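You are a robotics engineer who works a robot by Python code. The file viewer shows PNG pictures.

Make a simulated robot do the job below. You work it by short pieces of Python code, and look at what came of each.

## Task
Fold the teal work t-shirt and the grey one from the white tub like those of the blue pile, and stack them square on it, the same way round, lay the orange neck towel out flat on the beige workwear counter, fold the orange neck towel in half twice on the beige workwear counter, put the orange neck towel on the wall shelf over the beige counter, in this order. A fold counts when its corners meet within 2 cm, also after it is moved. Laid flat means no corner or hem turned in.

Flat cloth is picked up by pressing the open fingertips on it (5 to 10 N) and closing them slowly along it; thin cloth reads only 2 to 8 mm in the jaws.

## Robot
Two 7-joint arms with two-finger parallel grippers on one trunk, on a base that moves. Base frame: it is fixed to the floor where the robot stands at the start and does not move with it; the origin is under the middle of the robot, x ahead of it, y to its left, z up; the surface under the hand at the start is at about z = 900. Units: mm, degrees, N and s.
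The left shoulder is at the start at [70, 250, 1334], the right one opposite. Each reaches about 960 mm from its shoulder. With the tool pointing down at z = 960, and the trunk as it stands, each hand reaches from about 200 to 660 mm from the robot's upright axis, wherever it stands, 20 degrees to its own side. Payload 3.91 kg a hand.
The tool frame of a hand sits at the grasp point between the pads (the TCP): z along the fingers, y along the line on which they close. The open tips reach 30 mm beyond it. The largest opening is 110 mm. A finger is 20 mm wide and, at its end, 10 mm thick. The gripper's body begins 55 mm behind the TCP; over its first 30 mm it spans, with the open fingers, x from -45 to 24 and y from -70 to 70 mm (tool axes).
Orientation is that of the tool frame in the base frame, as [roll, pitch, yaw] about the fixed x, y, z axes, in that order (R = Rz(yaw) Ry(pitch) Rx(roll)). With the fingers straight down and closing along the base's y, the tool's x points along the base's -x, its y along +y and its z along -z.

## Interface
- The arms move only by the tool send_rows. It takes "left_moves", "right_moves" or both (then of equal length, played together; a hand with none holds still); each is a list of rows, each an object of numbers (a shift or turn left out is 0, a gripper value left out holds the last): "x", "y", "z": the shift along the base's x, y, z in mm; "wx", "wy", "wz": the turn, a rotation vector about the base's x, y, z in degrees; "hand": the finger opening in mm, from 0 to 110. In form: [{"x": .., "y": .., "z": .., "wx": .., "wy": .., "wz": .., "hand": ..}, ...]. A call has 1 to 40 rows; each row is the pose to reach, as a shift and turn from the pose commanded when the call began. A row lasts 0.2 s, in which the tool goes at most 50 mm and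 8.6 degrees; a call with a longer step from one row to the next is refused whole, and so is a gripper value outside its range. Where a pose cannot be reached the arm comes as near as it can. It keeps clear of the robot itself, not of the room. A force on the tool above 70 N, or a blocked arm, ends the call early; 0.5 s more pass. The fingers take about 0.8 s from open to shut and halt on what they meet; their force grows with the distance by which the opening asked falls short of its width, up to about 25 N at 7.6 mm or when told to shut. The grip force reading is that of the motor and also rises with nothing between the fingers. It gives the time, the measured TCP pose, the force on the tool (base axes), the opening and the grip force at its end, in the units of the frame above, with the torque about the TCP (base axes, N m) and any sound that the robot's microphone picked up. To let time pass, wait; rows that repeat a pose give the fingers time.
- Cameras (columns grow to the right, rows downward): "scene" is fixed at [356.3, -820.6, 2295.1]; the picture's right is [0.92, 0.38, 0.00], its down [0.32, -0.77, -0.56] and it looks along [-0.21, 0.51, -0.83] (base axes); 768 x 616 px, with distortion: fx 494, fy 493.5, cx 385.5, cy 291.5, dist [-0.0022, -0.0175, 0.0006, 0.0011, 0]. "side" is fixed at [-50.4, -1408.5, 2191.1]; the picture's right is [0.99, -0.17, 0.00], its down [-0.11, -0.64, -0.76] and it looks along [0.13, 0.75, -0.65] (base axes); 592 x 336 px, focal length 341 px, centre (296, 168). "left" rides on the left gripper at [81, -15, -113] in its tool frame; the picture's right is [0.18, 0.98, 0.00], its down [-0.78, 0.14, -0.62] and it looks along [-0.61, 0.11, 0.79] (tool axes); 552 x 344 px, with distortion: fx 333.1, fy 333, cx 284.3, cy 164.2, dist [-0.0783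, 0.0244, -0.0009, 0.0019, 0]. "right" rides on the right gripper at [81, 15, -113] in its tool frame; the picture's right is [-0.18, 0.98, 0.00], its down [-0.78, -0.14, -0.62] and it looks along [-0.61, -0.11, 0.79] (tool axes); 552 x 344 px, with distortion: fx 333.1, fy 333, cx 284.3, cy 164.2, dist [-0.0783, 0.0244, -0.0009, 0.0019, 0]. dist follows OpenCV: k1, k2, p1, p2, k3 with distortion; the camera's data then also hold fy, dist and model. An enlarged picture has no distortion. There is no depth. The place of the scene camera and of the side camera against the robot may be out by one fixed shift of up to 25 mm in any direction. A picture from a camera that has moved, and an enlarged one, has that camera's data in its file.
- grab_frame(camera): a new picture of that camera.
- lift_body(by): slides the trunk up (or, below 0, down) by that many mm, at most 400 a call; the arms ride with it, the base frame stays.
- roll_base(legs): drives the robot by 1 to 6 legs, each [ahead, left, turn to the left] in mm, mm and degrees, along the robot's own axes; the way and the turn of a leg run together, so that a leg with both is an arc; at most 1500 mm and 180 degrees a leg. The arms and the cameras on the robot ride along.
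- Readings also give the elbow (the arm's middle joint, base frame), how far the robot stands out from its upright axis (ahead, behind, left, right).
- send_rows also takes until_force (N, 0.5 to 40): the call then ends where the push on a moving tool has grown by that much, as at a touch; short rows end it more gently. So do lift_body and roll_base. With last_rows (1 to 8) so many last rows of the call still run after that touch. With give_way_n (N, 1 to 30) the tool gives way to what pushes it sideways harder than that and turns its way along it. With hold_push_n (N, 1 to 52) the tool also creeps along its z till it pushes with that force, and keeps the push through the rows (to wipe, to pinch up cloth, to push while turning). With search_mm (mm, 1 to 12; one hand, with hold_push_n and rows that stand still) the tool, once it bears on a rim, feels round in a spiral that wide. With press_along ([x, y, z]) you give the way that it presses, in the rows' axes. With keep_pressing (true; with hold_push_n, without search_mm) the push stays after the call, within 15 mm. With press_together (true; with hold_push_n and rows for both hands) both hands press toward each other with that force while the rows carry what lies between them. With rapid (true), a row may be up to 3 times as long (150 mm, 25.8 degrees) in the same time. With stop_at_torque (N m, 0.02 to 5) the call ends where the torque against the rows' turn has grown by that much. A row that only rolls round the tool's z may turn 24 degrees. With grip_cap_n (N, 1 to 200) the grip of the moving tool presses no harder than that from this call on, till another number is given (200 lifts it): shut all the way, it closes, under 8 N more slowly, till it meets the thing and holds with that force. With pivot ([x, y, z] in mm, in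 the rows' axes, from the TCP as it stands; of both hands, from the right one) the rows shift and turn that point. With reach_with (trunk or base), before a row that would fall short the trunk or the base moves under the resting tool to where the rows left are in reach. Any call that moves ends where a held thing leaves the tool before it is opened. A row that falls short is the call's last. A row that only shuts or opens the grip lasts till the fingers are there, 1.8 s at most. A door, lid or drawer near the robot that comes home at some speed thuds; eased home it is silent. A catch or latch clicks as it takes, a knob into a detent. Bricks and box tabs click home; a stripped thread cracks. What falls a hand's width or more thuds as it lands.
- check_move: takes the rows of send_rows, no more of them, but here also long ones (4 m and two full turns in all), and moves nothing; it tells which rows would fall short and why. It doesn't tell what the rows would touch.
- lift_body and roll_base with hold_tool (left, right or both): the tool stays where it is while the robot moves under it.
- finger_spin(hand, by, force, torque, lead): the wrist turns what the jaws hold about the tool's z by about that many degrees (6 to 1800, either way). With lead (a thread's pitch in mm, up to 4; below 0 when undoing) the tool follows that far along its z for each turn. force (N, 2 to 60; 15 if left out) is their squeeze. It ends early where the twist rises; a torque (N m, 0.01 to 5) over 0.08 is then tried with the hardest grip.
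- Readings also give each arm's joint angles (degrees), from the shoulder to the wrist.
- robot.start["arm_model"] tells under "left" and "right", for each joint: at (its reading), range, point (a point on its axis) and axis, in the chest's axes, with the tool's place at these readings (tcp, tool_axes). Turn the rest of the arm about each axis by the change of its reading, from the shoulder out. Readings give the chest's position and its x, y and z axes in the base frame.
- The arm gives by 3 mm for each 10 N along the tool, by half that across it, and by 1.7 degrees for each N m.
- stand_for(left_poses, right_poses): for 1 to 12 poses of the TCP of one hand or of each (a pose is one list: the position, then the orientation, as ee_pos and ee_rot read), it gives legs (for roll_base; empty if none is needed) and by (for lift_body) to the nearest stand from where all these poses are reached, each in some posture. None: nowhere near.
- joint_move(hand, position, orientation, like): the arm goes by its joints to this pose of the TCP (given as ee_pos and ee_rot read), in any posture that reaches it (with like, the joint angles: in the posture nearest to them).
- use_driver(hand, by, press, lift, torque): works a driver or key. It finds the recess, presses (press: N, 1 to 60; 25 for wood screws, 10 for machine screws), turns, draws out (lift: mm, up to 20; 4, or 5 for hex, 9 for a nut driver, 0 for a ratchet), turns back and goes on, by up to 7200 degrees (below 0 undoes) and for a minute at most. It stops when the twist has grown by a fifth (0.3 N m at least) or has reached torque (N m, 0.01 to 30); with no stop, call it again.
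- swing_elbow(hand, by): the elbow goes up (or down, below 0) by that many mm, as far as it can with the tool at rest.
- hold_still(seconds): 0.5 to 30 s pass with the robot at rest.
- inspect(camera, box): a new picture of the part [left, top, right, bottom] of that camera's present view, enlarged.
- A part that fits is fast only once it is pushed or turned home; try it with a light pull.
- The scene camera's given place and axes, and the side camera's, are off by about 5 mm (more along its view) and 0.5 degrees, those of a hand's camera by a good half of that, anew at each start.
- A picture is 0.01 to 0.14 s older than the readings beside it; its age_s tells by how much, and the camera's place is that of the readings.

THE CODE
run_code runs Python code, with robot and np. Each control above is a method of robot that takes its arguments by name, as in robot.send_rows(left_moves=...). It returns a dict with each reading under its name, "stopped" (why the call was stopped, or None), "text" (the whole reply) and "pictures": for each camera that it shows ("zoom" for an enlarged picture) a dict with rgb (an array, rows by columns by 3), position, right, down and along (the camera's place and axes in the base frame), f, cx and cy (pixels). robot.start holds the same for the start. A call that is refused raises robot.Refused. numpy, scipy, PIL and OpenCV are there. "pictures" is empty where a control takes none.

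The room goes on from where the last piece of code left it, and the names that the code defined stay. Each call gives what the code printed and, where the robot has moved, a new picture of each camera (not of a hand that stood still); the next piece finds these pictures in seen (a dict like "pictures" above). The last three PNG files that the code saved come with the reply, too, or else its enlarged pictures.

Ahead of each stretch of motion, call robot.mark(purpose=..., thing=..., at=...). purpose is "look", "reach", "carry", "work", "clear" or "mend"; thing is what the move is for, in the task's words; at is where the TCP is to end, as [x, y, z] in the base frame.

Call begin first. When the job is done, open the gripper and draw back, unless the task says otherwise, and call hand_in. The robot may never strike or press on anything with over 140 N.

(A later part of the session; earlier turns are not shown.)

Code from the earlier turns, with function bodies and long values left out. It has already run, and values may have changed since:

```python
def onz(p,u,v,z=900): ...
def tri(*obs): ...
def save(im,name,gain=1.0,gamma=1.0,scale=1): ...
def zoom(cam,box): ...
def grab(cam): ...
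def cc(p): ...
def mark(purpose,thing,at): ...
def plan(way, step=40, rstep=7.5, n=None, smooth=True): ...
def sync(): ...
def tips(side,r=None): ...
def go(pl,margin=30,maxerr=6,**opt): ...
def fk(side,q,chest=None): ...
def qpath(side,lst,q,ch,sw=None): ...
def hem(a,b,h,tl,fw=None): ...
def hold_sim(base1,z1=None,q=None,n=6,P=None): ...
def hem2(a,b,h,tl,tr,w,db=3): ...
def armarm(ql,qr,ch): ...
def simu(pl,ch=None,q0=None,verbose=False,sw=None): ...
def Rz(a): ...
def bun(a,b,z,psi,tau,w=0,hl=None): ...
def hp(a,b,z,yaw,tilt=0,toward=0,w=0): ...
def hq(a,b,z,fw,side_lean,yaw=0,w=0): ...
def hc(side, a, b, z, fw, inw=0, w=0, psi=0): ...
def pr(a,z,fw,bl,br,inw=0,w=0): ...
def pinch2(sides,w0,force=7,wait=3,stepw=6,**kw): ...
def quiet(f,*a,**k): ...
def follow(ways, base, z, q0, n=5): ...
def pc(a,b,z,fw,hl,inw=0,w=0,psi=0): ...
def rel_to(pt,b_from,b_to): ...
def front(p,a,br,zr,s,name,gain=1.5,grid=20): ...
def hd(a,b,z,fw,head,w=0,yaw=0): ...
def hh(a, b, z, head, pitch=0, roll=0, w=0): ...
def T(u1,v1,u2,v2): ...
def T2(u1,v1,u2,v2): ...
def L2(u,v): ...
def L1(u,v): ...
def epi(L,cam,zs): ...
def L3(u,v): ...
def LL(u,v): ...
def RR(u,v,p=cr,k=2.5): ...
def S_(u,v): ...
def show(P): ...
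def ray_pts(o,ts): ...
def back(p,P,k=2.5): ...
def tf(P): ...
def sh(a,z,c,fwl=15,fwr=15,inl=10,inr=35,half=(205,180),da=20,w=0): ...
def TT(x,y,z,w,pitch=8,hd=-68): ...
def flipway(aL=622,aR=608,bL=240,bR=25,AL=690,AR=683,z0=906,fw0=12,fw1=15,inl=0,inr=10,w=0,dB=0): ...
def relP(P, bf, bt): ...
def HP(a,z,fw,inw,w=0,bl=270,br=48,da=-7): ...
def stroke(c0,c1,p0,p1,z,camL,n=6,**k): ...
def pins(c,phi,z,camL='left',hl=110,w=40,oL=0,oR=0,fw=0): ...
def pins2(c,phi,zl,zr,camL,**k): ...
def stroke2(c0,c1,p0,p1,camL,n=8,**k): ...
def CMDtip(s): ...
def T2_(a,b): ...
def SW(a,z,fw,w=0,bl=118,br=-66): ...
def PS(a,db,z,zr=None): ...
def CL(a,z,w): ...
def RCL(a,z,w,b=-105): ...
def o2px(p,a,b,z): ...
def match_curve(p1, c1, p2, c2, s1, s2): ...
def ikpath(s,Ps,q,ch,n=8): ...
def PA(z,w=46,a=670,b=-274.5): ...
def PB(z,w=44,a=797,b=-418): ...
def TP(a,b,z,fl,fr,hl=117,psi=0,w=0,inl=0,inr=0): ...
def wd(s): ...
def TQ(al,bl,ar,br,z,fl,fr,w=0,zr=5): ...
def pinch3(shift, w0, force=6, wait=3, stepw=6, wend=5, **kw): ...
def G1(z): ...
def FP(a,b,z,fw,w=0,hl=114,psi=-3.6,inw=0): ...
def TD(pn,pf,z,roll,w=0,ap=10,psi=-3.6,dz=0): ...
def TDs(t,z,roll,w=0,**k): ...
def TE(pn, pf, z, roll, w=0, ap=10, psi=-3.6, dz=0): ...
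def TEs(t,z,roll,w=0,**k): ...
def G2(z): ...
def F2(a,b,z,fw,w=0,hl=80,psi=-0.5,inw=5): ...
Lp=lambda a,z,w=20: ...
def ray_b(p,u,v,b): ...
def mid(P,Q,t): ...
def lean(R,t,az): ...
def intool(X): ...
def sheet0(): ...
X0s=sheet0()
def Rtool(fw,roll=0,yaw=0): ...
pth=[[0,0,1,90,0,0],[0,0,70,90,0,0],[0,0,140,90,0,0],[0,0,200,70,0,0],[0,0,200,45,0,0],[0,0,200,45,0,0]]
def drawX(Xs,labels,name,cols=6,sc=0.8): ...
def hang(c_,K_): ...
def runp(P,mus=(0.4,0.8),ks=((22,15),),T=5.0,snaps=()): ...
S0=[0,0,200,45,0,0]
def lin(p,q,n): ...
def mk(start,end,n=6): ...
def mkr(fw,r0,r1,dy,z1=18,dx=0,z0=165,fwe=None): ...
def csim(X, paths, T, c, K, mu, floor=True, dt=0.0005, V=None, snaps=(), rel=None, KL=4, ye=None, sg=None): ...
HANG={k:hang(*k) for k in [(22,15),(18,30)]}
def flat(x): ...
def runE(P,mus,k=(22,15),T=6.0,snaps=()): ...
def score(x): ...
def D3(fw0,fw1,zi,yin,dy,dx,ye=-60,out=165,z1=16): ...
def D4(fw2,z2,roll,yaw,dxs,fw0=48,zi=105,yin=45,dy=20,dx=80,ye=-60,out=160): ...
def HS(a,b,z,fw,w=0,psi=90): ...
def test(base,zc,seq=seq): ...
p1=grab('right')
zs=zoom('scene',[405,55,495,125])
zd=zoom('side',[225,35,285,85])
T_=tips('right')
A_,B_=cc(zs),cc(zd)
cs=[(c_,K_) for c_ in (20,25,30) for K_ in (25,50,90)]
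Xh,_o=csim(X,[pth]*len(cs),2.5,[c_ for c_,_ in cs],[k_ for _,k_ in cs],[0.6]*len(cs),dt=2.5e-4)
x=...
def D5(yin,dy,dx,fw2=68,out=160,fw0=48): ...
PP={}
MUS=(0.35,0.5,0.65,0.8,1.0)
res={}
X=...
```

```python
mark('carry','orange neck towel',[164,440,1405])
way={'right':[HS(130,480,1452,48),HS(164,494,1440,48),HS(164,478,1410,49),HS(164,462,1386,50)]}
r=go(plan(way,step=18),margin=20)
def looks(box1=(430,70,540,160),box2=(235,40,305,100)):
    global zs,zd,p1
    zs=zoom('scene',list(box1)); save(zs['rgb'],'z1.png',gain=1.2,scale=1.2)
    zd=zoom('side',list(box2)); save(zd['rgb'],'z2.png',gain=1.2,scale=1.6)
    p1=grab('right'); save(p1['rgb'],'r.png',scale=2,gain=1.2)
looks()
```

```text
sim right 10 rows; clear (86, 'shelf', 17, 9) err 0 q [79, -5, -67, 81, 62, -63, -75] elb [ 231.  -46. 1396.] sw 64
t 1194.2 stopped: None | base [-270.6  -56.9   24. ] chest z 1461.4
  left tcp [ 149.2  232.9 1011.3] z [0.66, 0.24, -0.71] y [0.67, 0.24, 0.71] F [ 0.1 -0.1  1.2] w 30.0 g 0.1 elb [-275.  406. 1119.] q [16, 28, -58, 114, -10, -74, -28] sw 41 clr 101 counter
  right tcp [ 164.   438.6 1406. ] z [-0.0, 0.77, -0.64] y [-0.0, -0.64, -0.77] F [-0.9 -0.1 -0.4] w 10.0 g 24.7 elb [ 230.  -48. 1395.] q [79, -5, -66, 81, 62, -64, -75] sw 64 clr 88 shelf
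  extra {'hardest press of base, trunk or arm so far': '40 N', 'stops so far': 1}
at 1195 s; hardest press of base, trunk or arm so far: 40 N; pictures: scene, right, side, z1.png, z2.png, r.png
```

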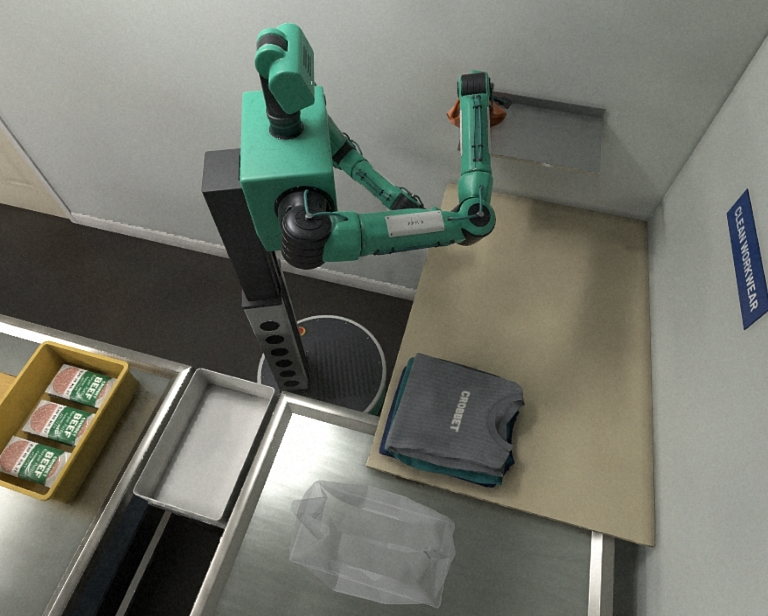

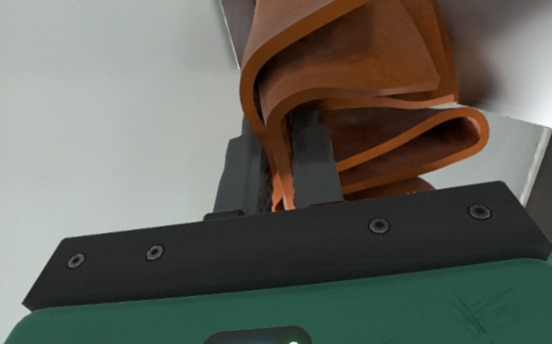

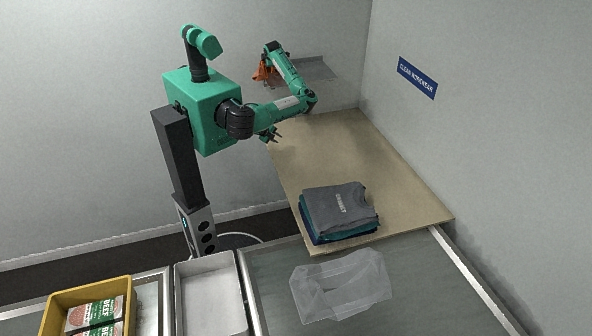

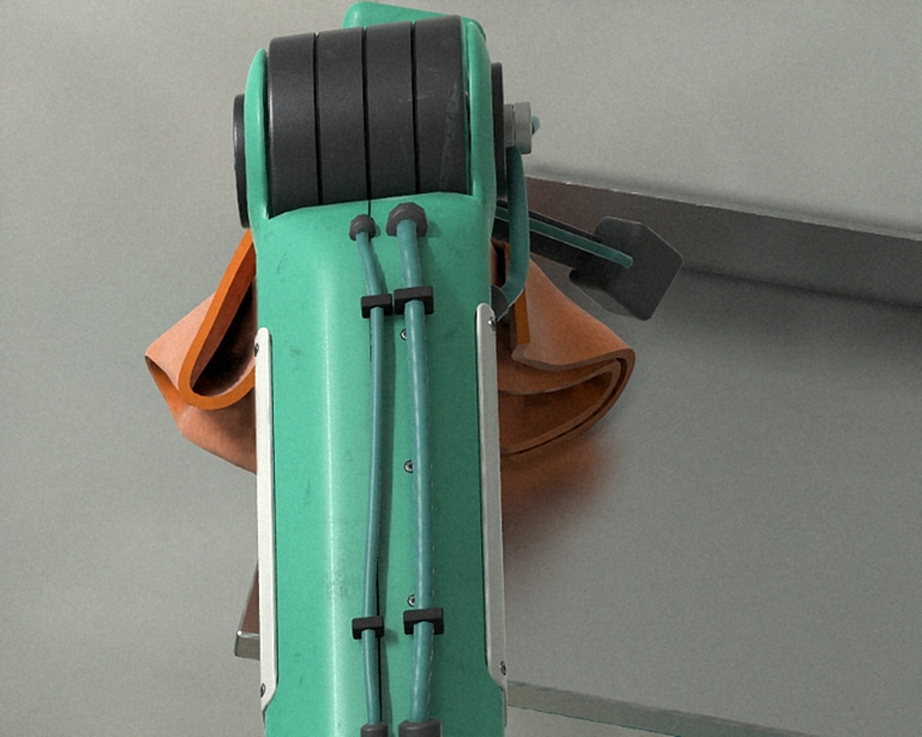

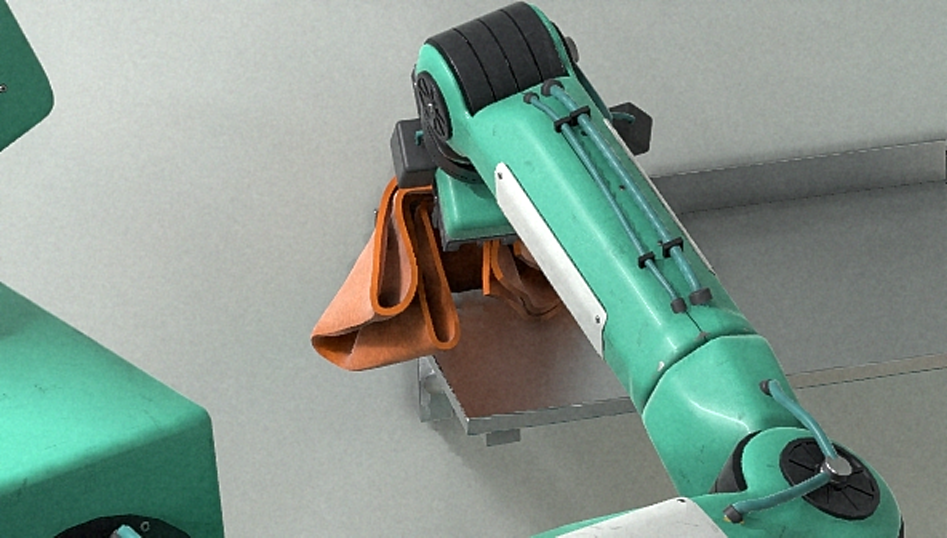

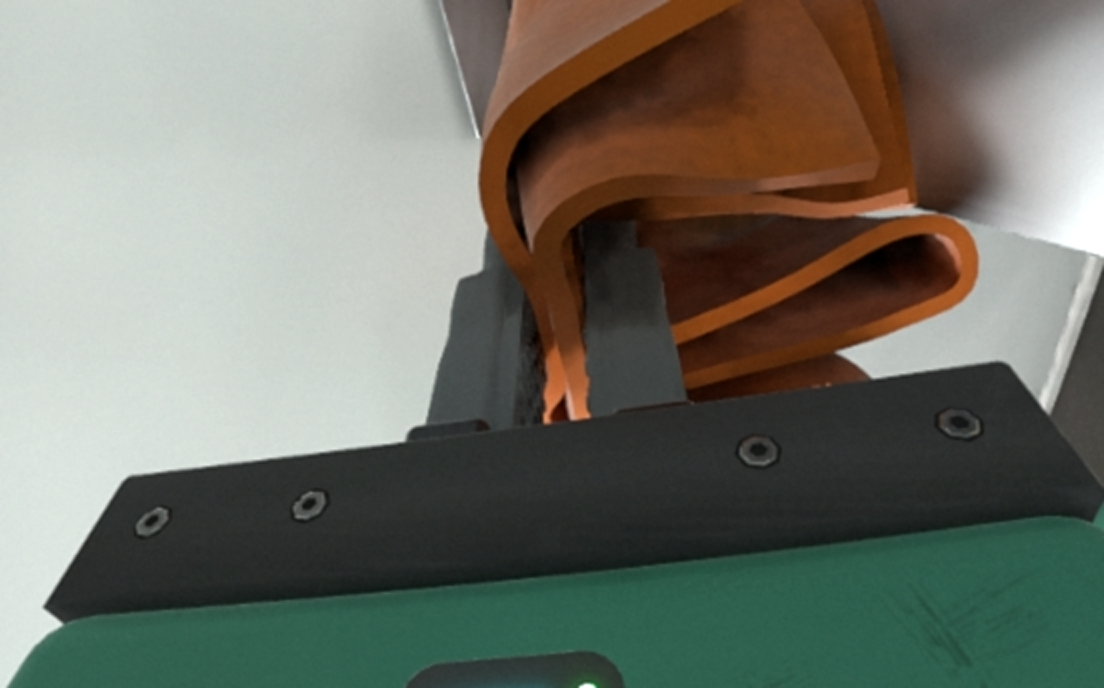

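```python
mark('carry','orange neck towel',[158,417,1370])
way={'right':[HS(160,451,1369,50),HS(158,440,1351,51)]}
r=go(plan(way,step=9),margin=20)
looks((435,85,535,165),(240,48,300,100))
```

```text
sim right 5 rows; clear (50, 'shelf', 17, 4) err 0 q [75, -1, -68, 87, 58, -62, -73] elb [ 237.  -71. 1364.] sw 63
t 1195.9 stopped: None | base [-270.6  -56.9   24. ] chest z 1461.8
  left tcp [ 149.3  232.7 1011.4] z [0.66, 0.24, -0.71] y [0.67, 0.24, 0.71] F [ 0.1 -0.1  1.2] w 30.0 g 0.0 elb [-275.  406. 1119.] q [16, 28, -58, 114, -10, -74, -28] sw 41 clr 102 counter
  right tcp [ 157.9  416.4 1370.4] z [0.0, 0.77, -0.63] y [0.0, -0.63, -0.77] F [-0.9 -0.2  0.1] w 10.0 g 24.7 elb [ 237.  -72. 1366.] q [75, -2, -68, 88, 58, -62, -72] sw 63 clr 53 shelf
  extra {'hardest press of base, trunk or arm so far': '40 N', 'stops so far': 1}
at 1197 s; hardest press of base, trunk or arm so far: 40 N; pictures: scene, right, side, z1.png, z2.png, r.png
```

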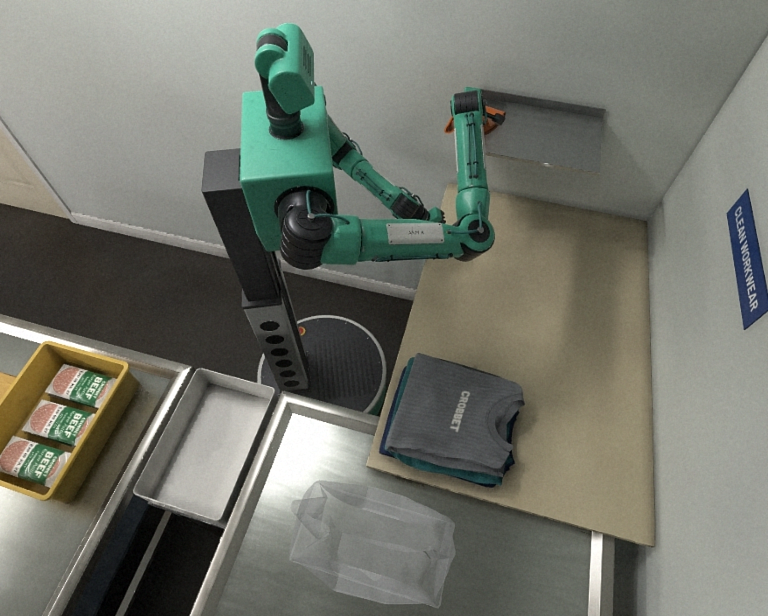

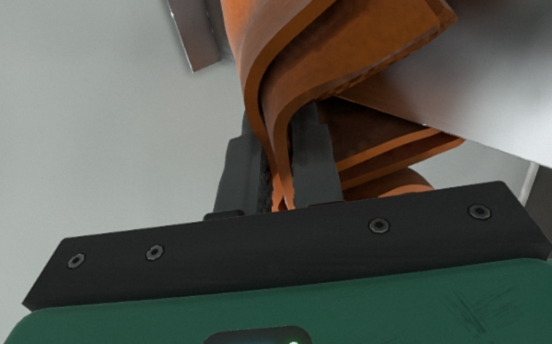

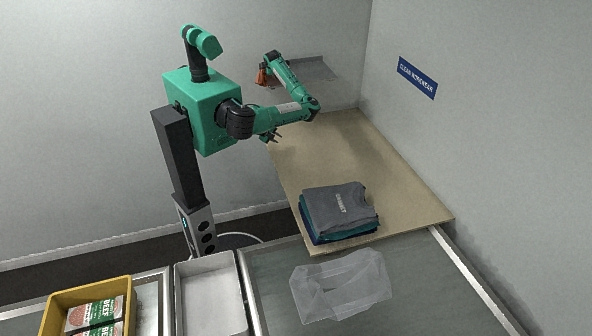

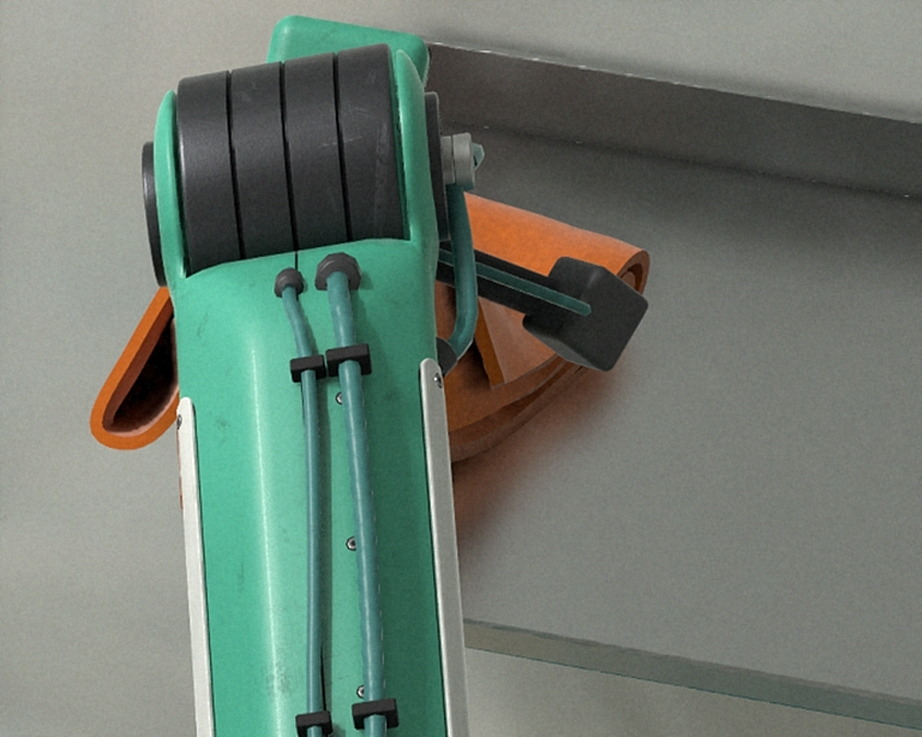

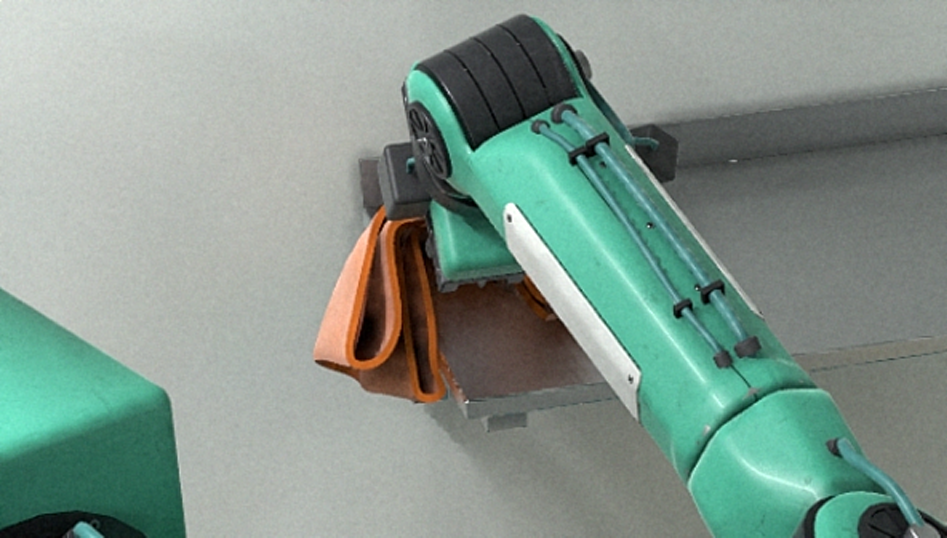

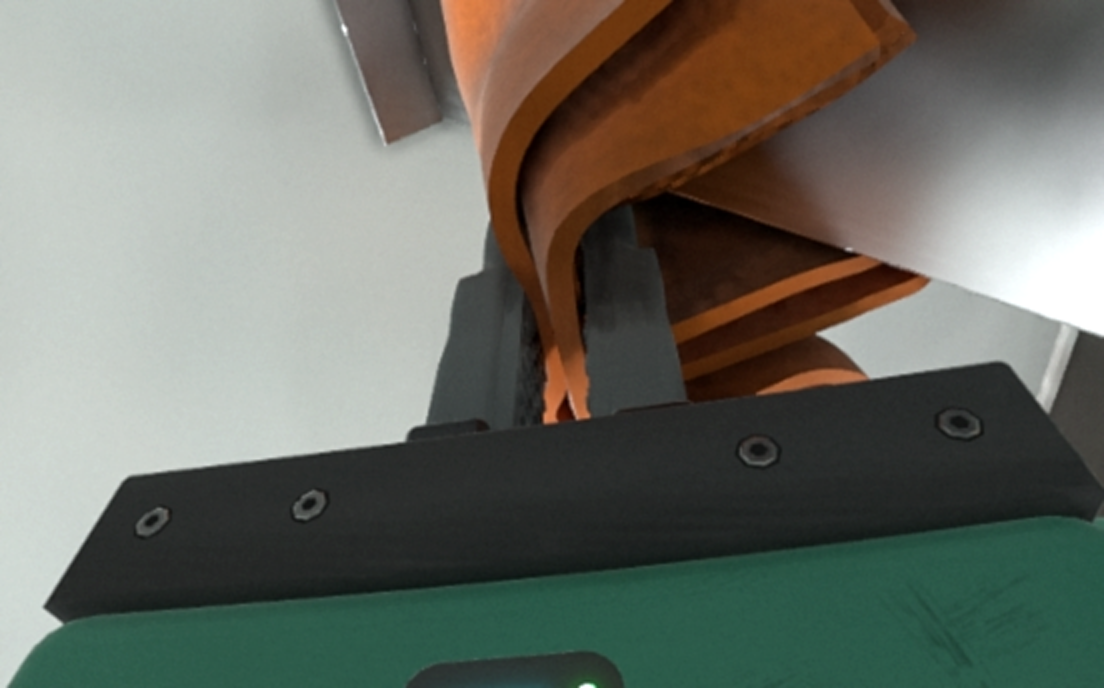

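```python
mark('carry','orange neck towel',[158,390,1329])
way={'right':[HS(158,430,1334,52),HS(158,421,1320,55),HS(158,417,1316,65)]}
r=go(plan(way,step=9,rstep=4),margin=-10)
looks((435,85,535,165),(240,48,300,100))
```

```text
sim right 7 rows; clear (-3, 'shelf', 17, 6) err 0 q [64, 5, -68, 97, 45, -47, -70] elb [ 233. -126. 1291.] sw 58
t 1198.8 stopped: None | base [-270.6  -56.9   24. ] chest z 1461.8
  left tcp [ 149.   232.8 1011.4] z [0.66, 0.25, -0.71] y [0.67, 0.24, 0.71] F [-0.  -0.1  1.1] w 30.0 g 0.0 elb [-275.  406. 1119.] q [16, 28, -58, 114, -10, -74, -28] sw 41 clr 102 counter
  right tcp [ 157.9  389.2 1329.3] z [-0.0, 0.91, -0.41] y [0.0, -0.41, -0.91] F [-2.   0.3  2.9] w 10.0 g 24.1 elb [ 232. -129. 1290.] q [63, 6, -68, 97, 45, -47, -70] sw 58 clr -1 shelf
  extra {'hardest press of base, trunk or arm so far': '40 N', 'stops so far': 1}
at 1199 s; hardest press of base, trunk or arm so far: 40 N; pictures: scene, right, side, z1.png, z2.png, r.png
```

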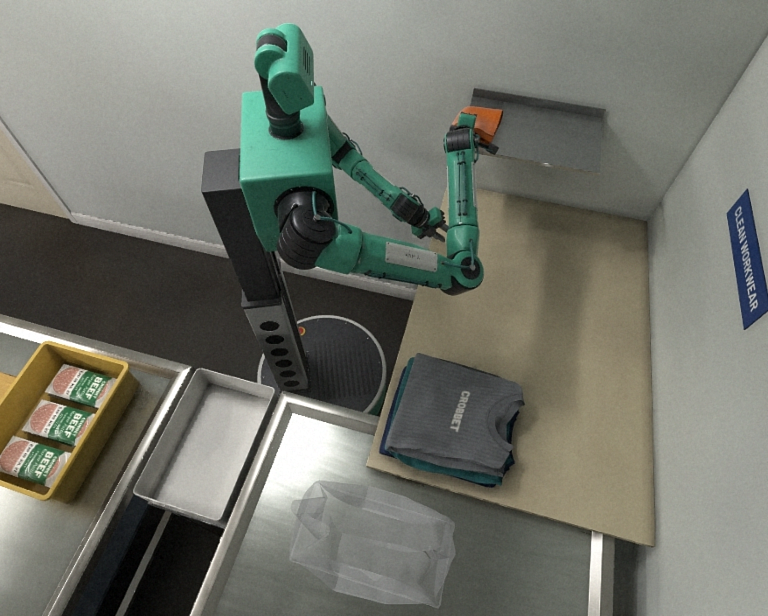

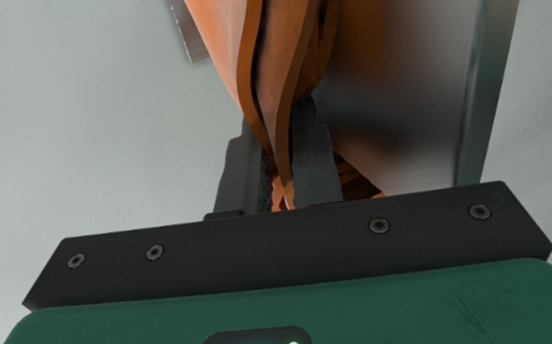

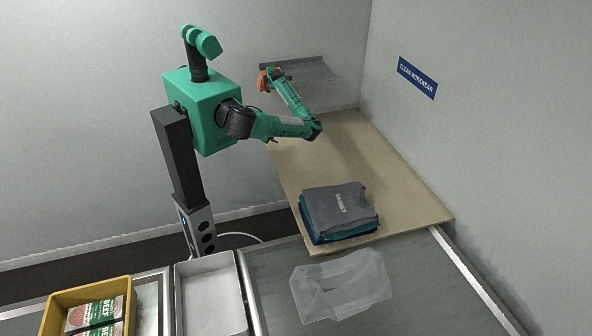

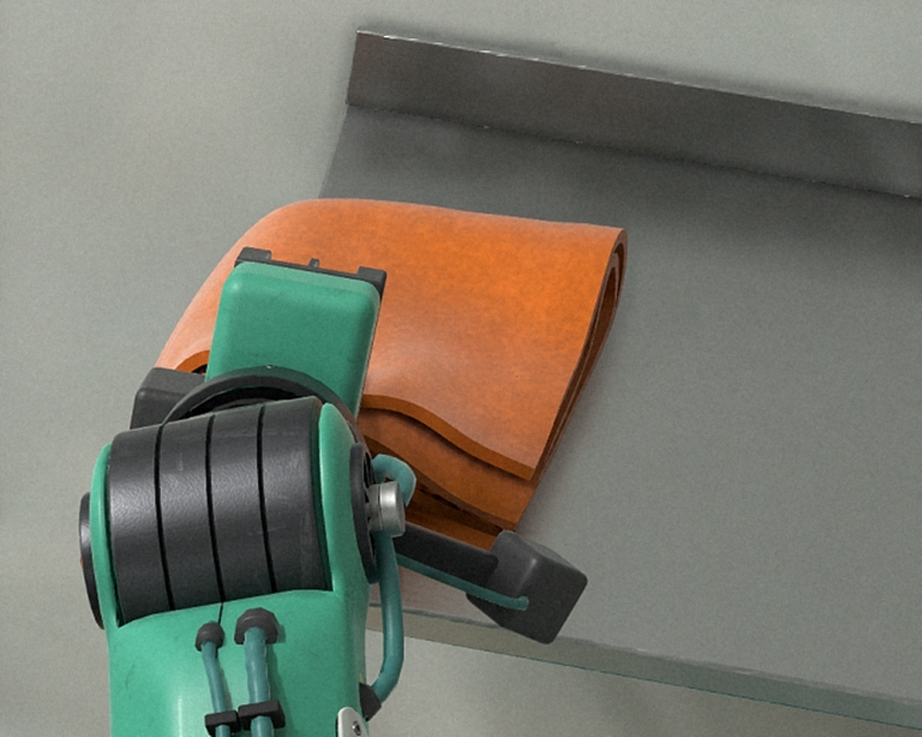

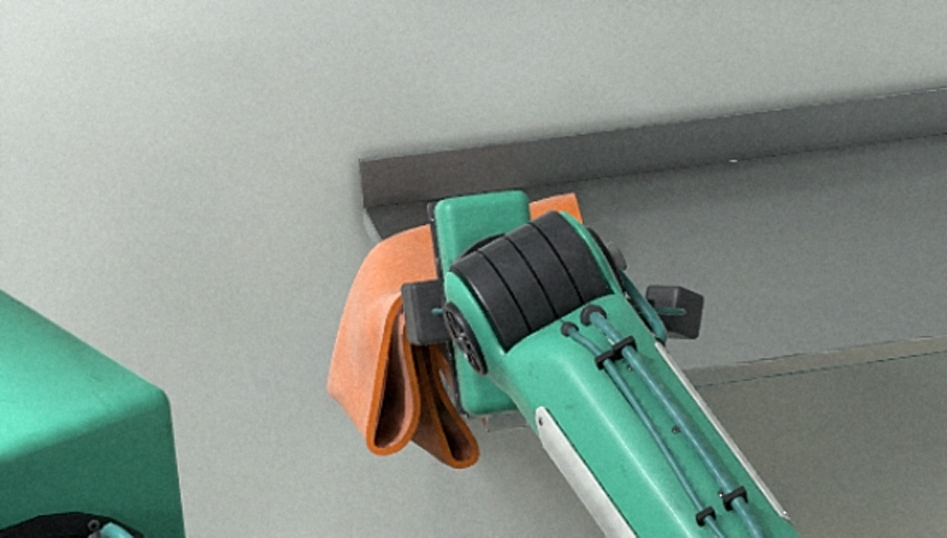

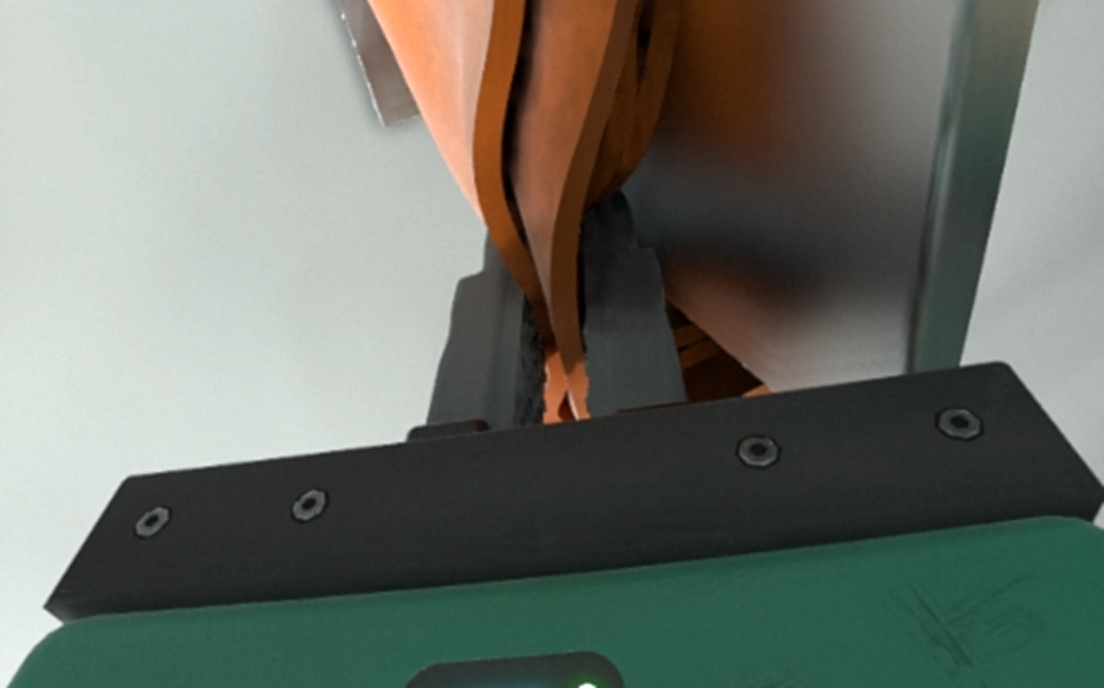

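```python
for z_ in (1297,1303): print(np.round(onz(cc(p1),915/2,340/2,z_)),np.round(onz(cc(p1),955/2,60/2,z_)),np.round(onz(cc(p1),760/2,378/2,z_)))
mark('carry','orange neck towel',[230,394,1334])
way={'right':[HS(165,418,1320,65),HS(230,421,1321,64)]}
r=go(plan(way,step=9,rstep=4),margin=-10)
looks((445,85,555,170),(245,48,305,100))
```

```text
[ 172.  331. 1297.] [ 212.  332. 1297.] [ 137.  367. 1297.]
[ 178.  326. 1303.] [ 214.  327. 1303.] [ 146.  359. 1303.]
 sim right 9 rows; clear (-1, 'shelf', 17, 0) err 0 q [68, 7, -68, 87, 58, -43, -82] elb [ 248. -133. 1318.] sw 61
t 1202.0 stopped: None | base [-270.6  -56.9   24. ] chest z 1461.8
  left tcp [ 149.3  232.7 1011.3] z [0.66, 0.25, -0.71] y [0.67, 0.24, 0.71] F [-0.3  0.   0.9] w 30.0 g 0.0 elb [-275.  406. 1119.] q [16, 28, -58, 114, -10, -74, -28] sw 41 clr 102 counter
  right tcp [ 229.8  395.2 1332.6] z [0.0, 0.9, -0.44] y [-0.0, -0.44, -0.9] F [-1.1  0.   0.1] w 10.0 g 24.8 elb [ 247. -134. 1317.] q [68, 7, -68, 88, 57, -43, -80] sw 61 clr 0 shelf
  extra {'hardest press of base, trunk or arm so far': '40 N', 'stops so far': 1}
at 1202 s; hardest press of base, trunk or arm so far: 40 N; pictures: scene, right, side, z1.png, z2.png, r.png
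```

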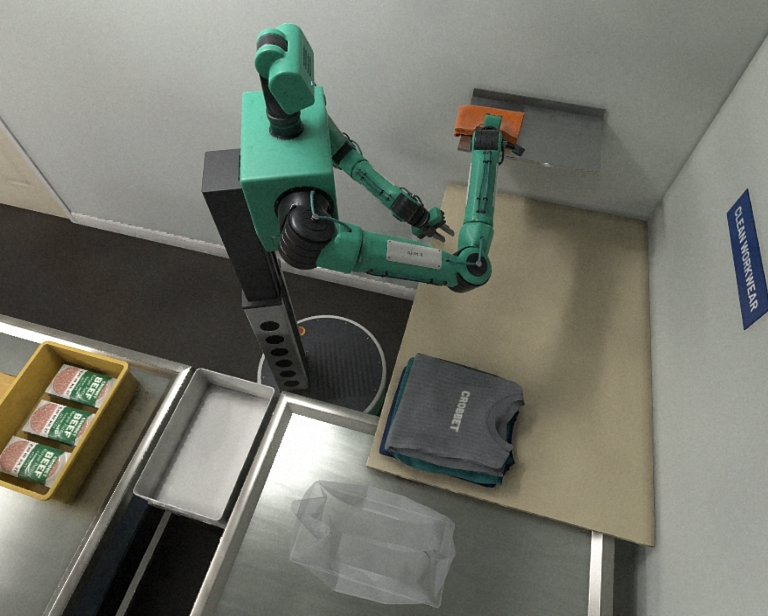

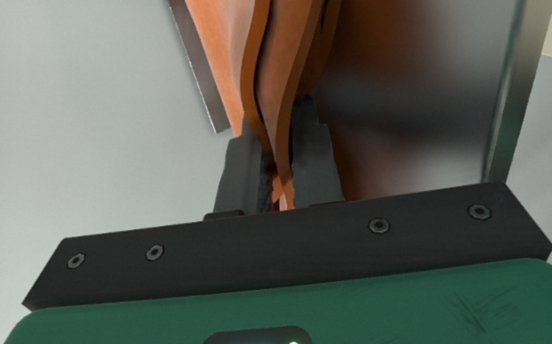

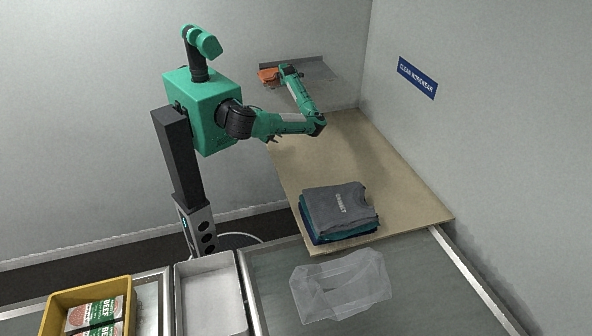

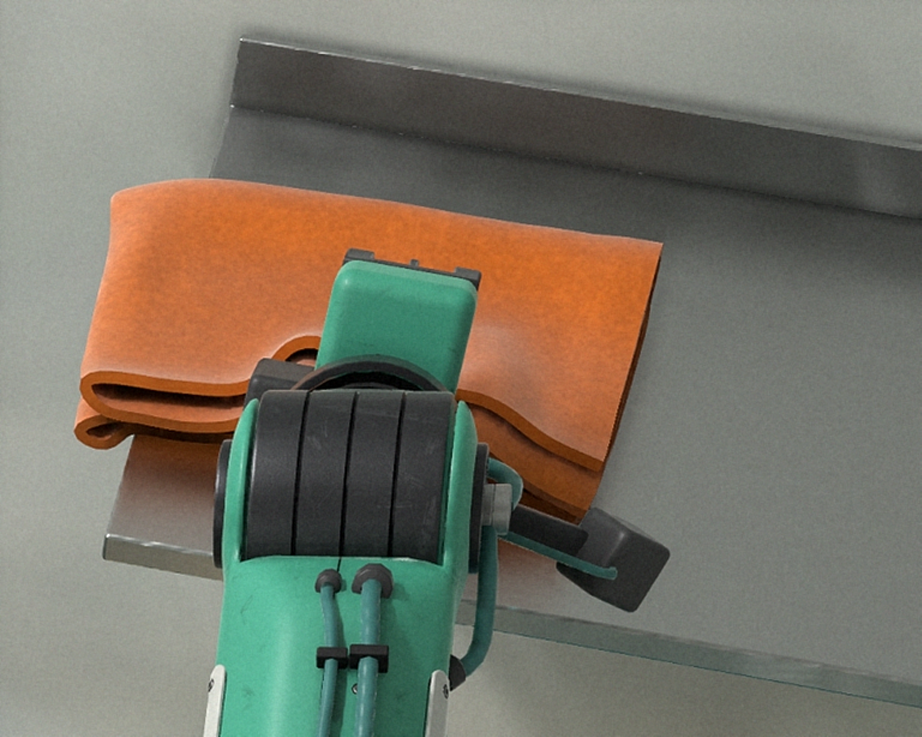

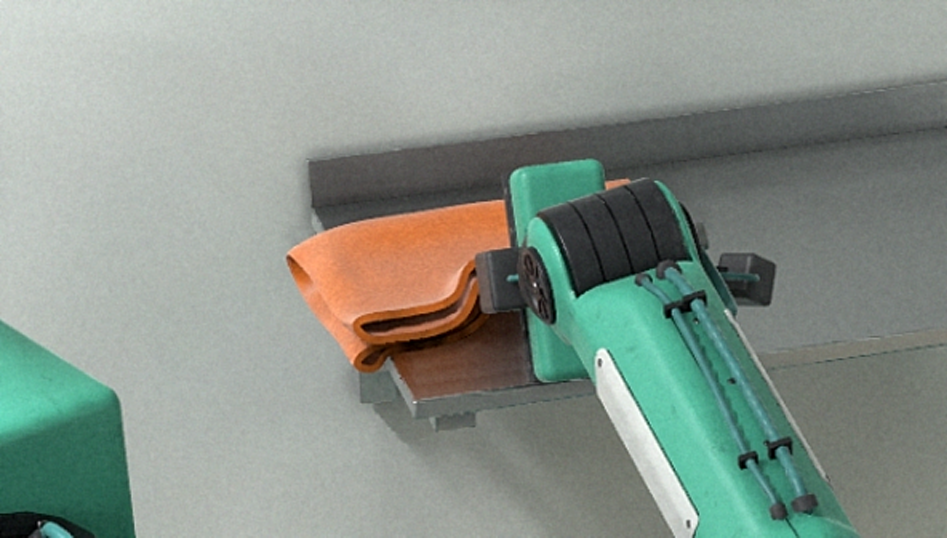

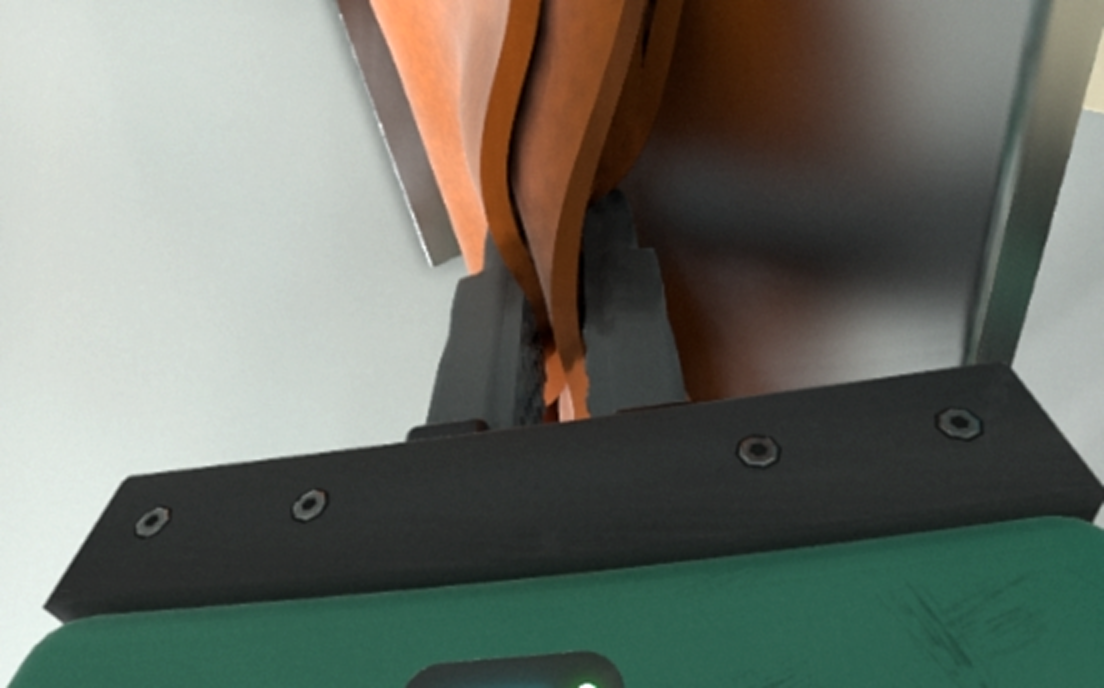

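```python
mark('carry','orange neck towel',[335,394,1334])
way={'right':[HS(335,420,1321,64)]}
r=go(plan(way,step=12,rstep=4),margin=-10)
looks((465,90,575,175),(255,48,315,100))
```

```text
sim right 9 rows; clear (-2, 'shelf', 17, 0) err 0 q [71, 7, -65, 71, 77, -41, -105] elb [ 255. -131. 1338.] sw 61
t 1204.3 stopped: None | base [-270.6  -56.9   24. ] chest z 1461.8
  left tcp [ 149.4  232.7 1011.3] z [0.66, 0.25, -0.71] y [0.67, 0.24, 0.71] F [-0.3  0.   0.8] w 30.0 g 0.1 elb [-275.  406. 1119.] q [16, 28, -58, 114, -10, -74, -28] sw 41 clr 102 counter
  right tcp [ 334.9  392.8 1334.5] z [0.0, 0.9, -0.44] y [-0.0, -0.44, -0.9] F [-1.1  0.4  0.6] w 10.0 g 25.0 elb [ 254. -134. 1338.] q [71, 8, -65, 72, 76, -41, -104] sw 61 clr 4 shelf
  extra {'hardest press of base, trunk or arm so far': '40 N', 'stops so far': 1}
at 1204 s; hardest press of base, trunk or arm so far: 40 N; pictures: scene, right, side, z1.png, z2.png, r.png
```

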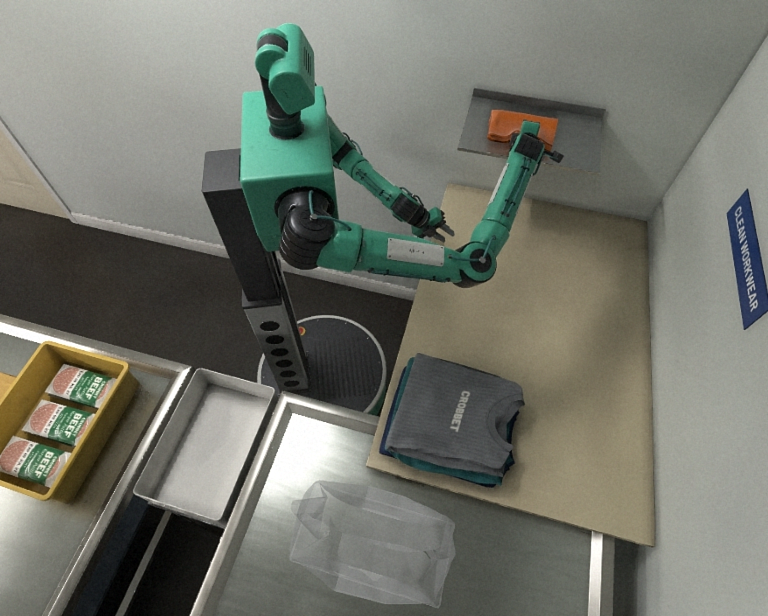

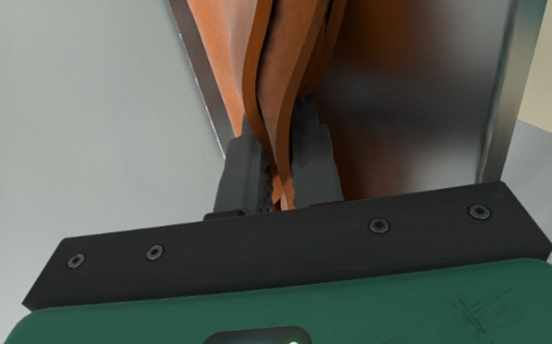

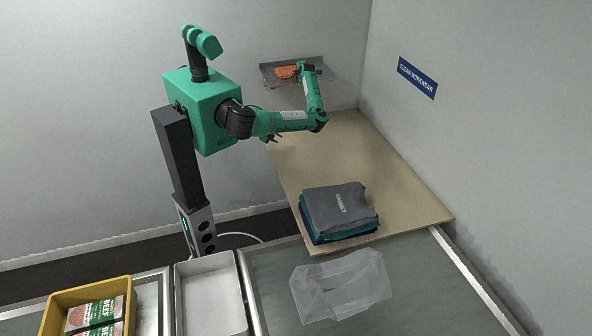

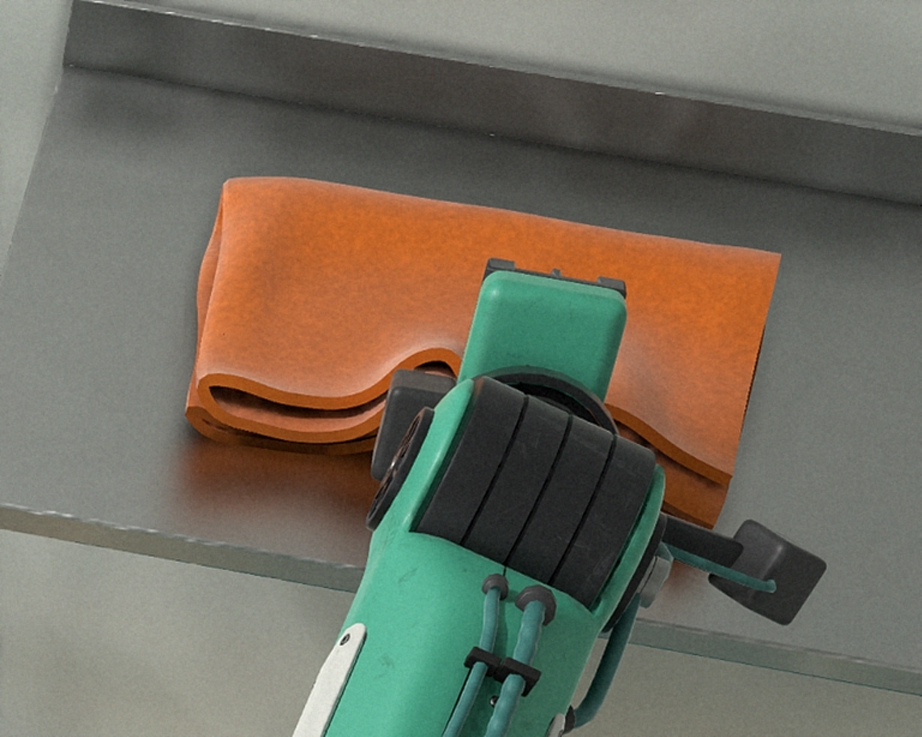

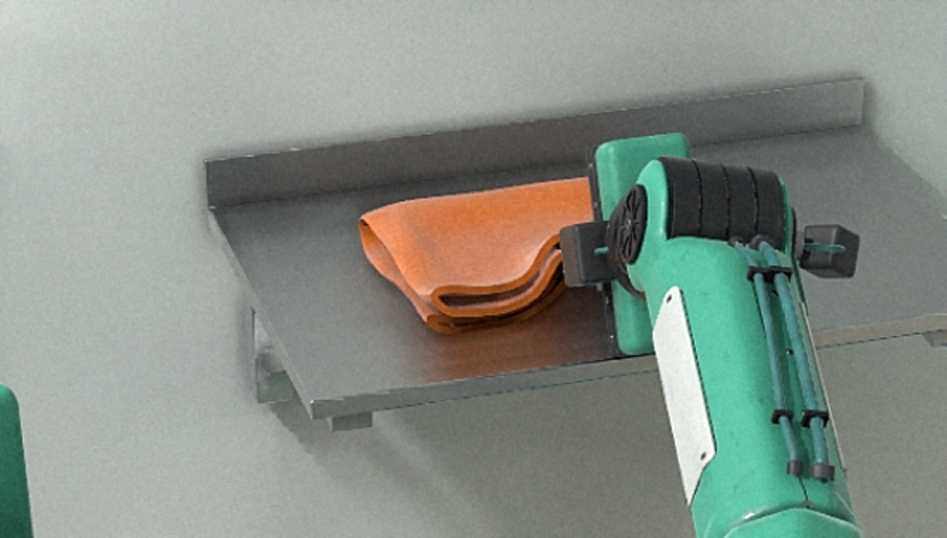

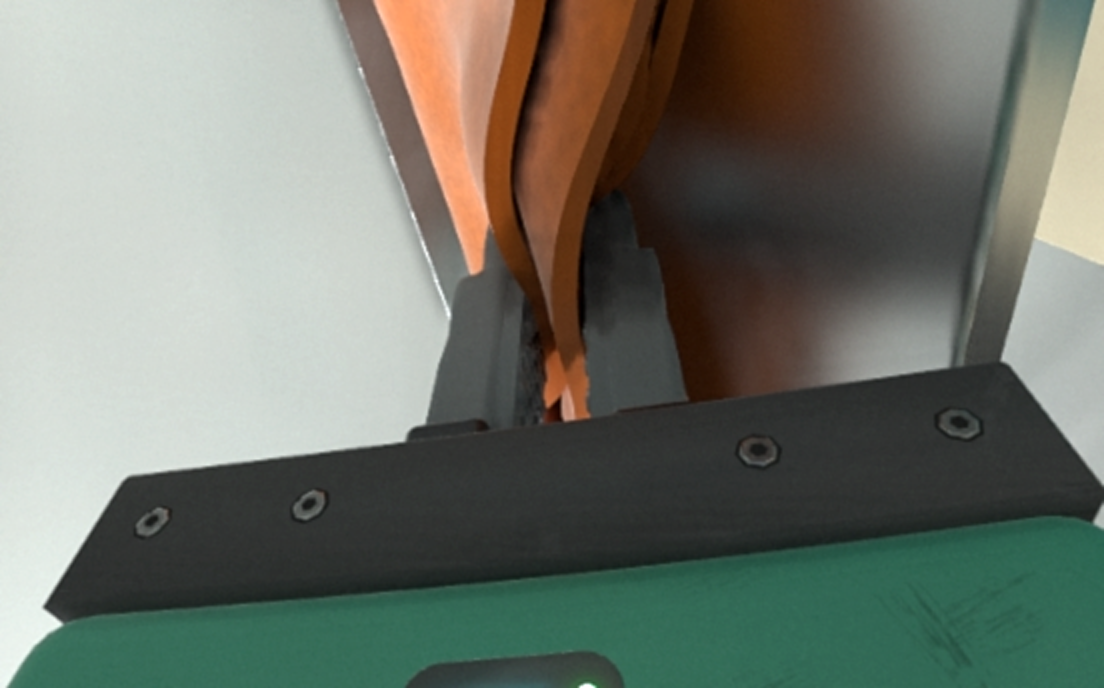

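```python
mark('clear','orange neck towel',[335,402,1349])
rows=[HS(335,422,1326,63,16),HS(335,425,1331,61,28),HS(335,428,1334,59,38)]
r=go({'right':rows},margin=-10)
looks((465,90,575,175),(255,48,315,100))
```

```text
sim right 3 rows; clear (6, 'shelf', 17, 0) err 0 q [74, 5, -65, 68, 78, -46, -103] elb [ 257. -113. 1362.] sw 62
t 1205.2 stopped: None | base [-270.6  -56.9   24. ] chest z 1461.7
  left tcp [ 149.2  232.8 1011.3] z [0.66, 0.25, -0.71] y [0.67, 0.24, 0.71] F [-0.3  0.   0.8] w 30.0 g 0.1 elb [-275.  406. 1119.] q [16, 28, -58, 114, -10, -74, -28] sw 41 clr 102 counter
  right tcp [ 335.   402.7 1349.8] z [0.0, 0.86, -0.51] y [0.0, -0.51, -0.86] F [-1.  -0.1  0.3] w 38.1 g 0.1 elb [ 255. -117. 1363.] q [74, 5, -65, 69, 77, -46, -102] sw 62 clr 21 shelf
  extra {'hardest press of base, trunk or arm so far': '40 N', 'stops so far': 1}
at 1205 s; hardest press of base, trunk or arm so far: 40 N; pictures: scene, right, side, z1.png, z2.png, r.png
```

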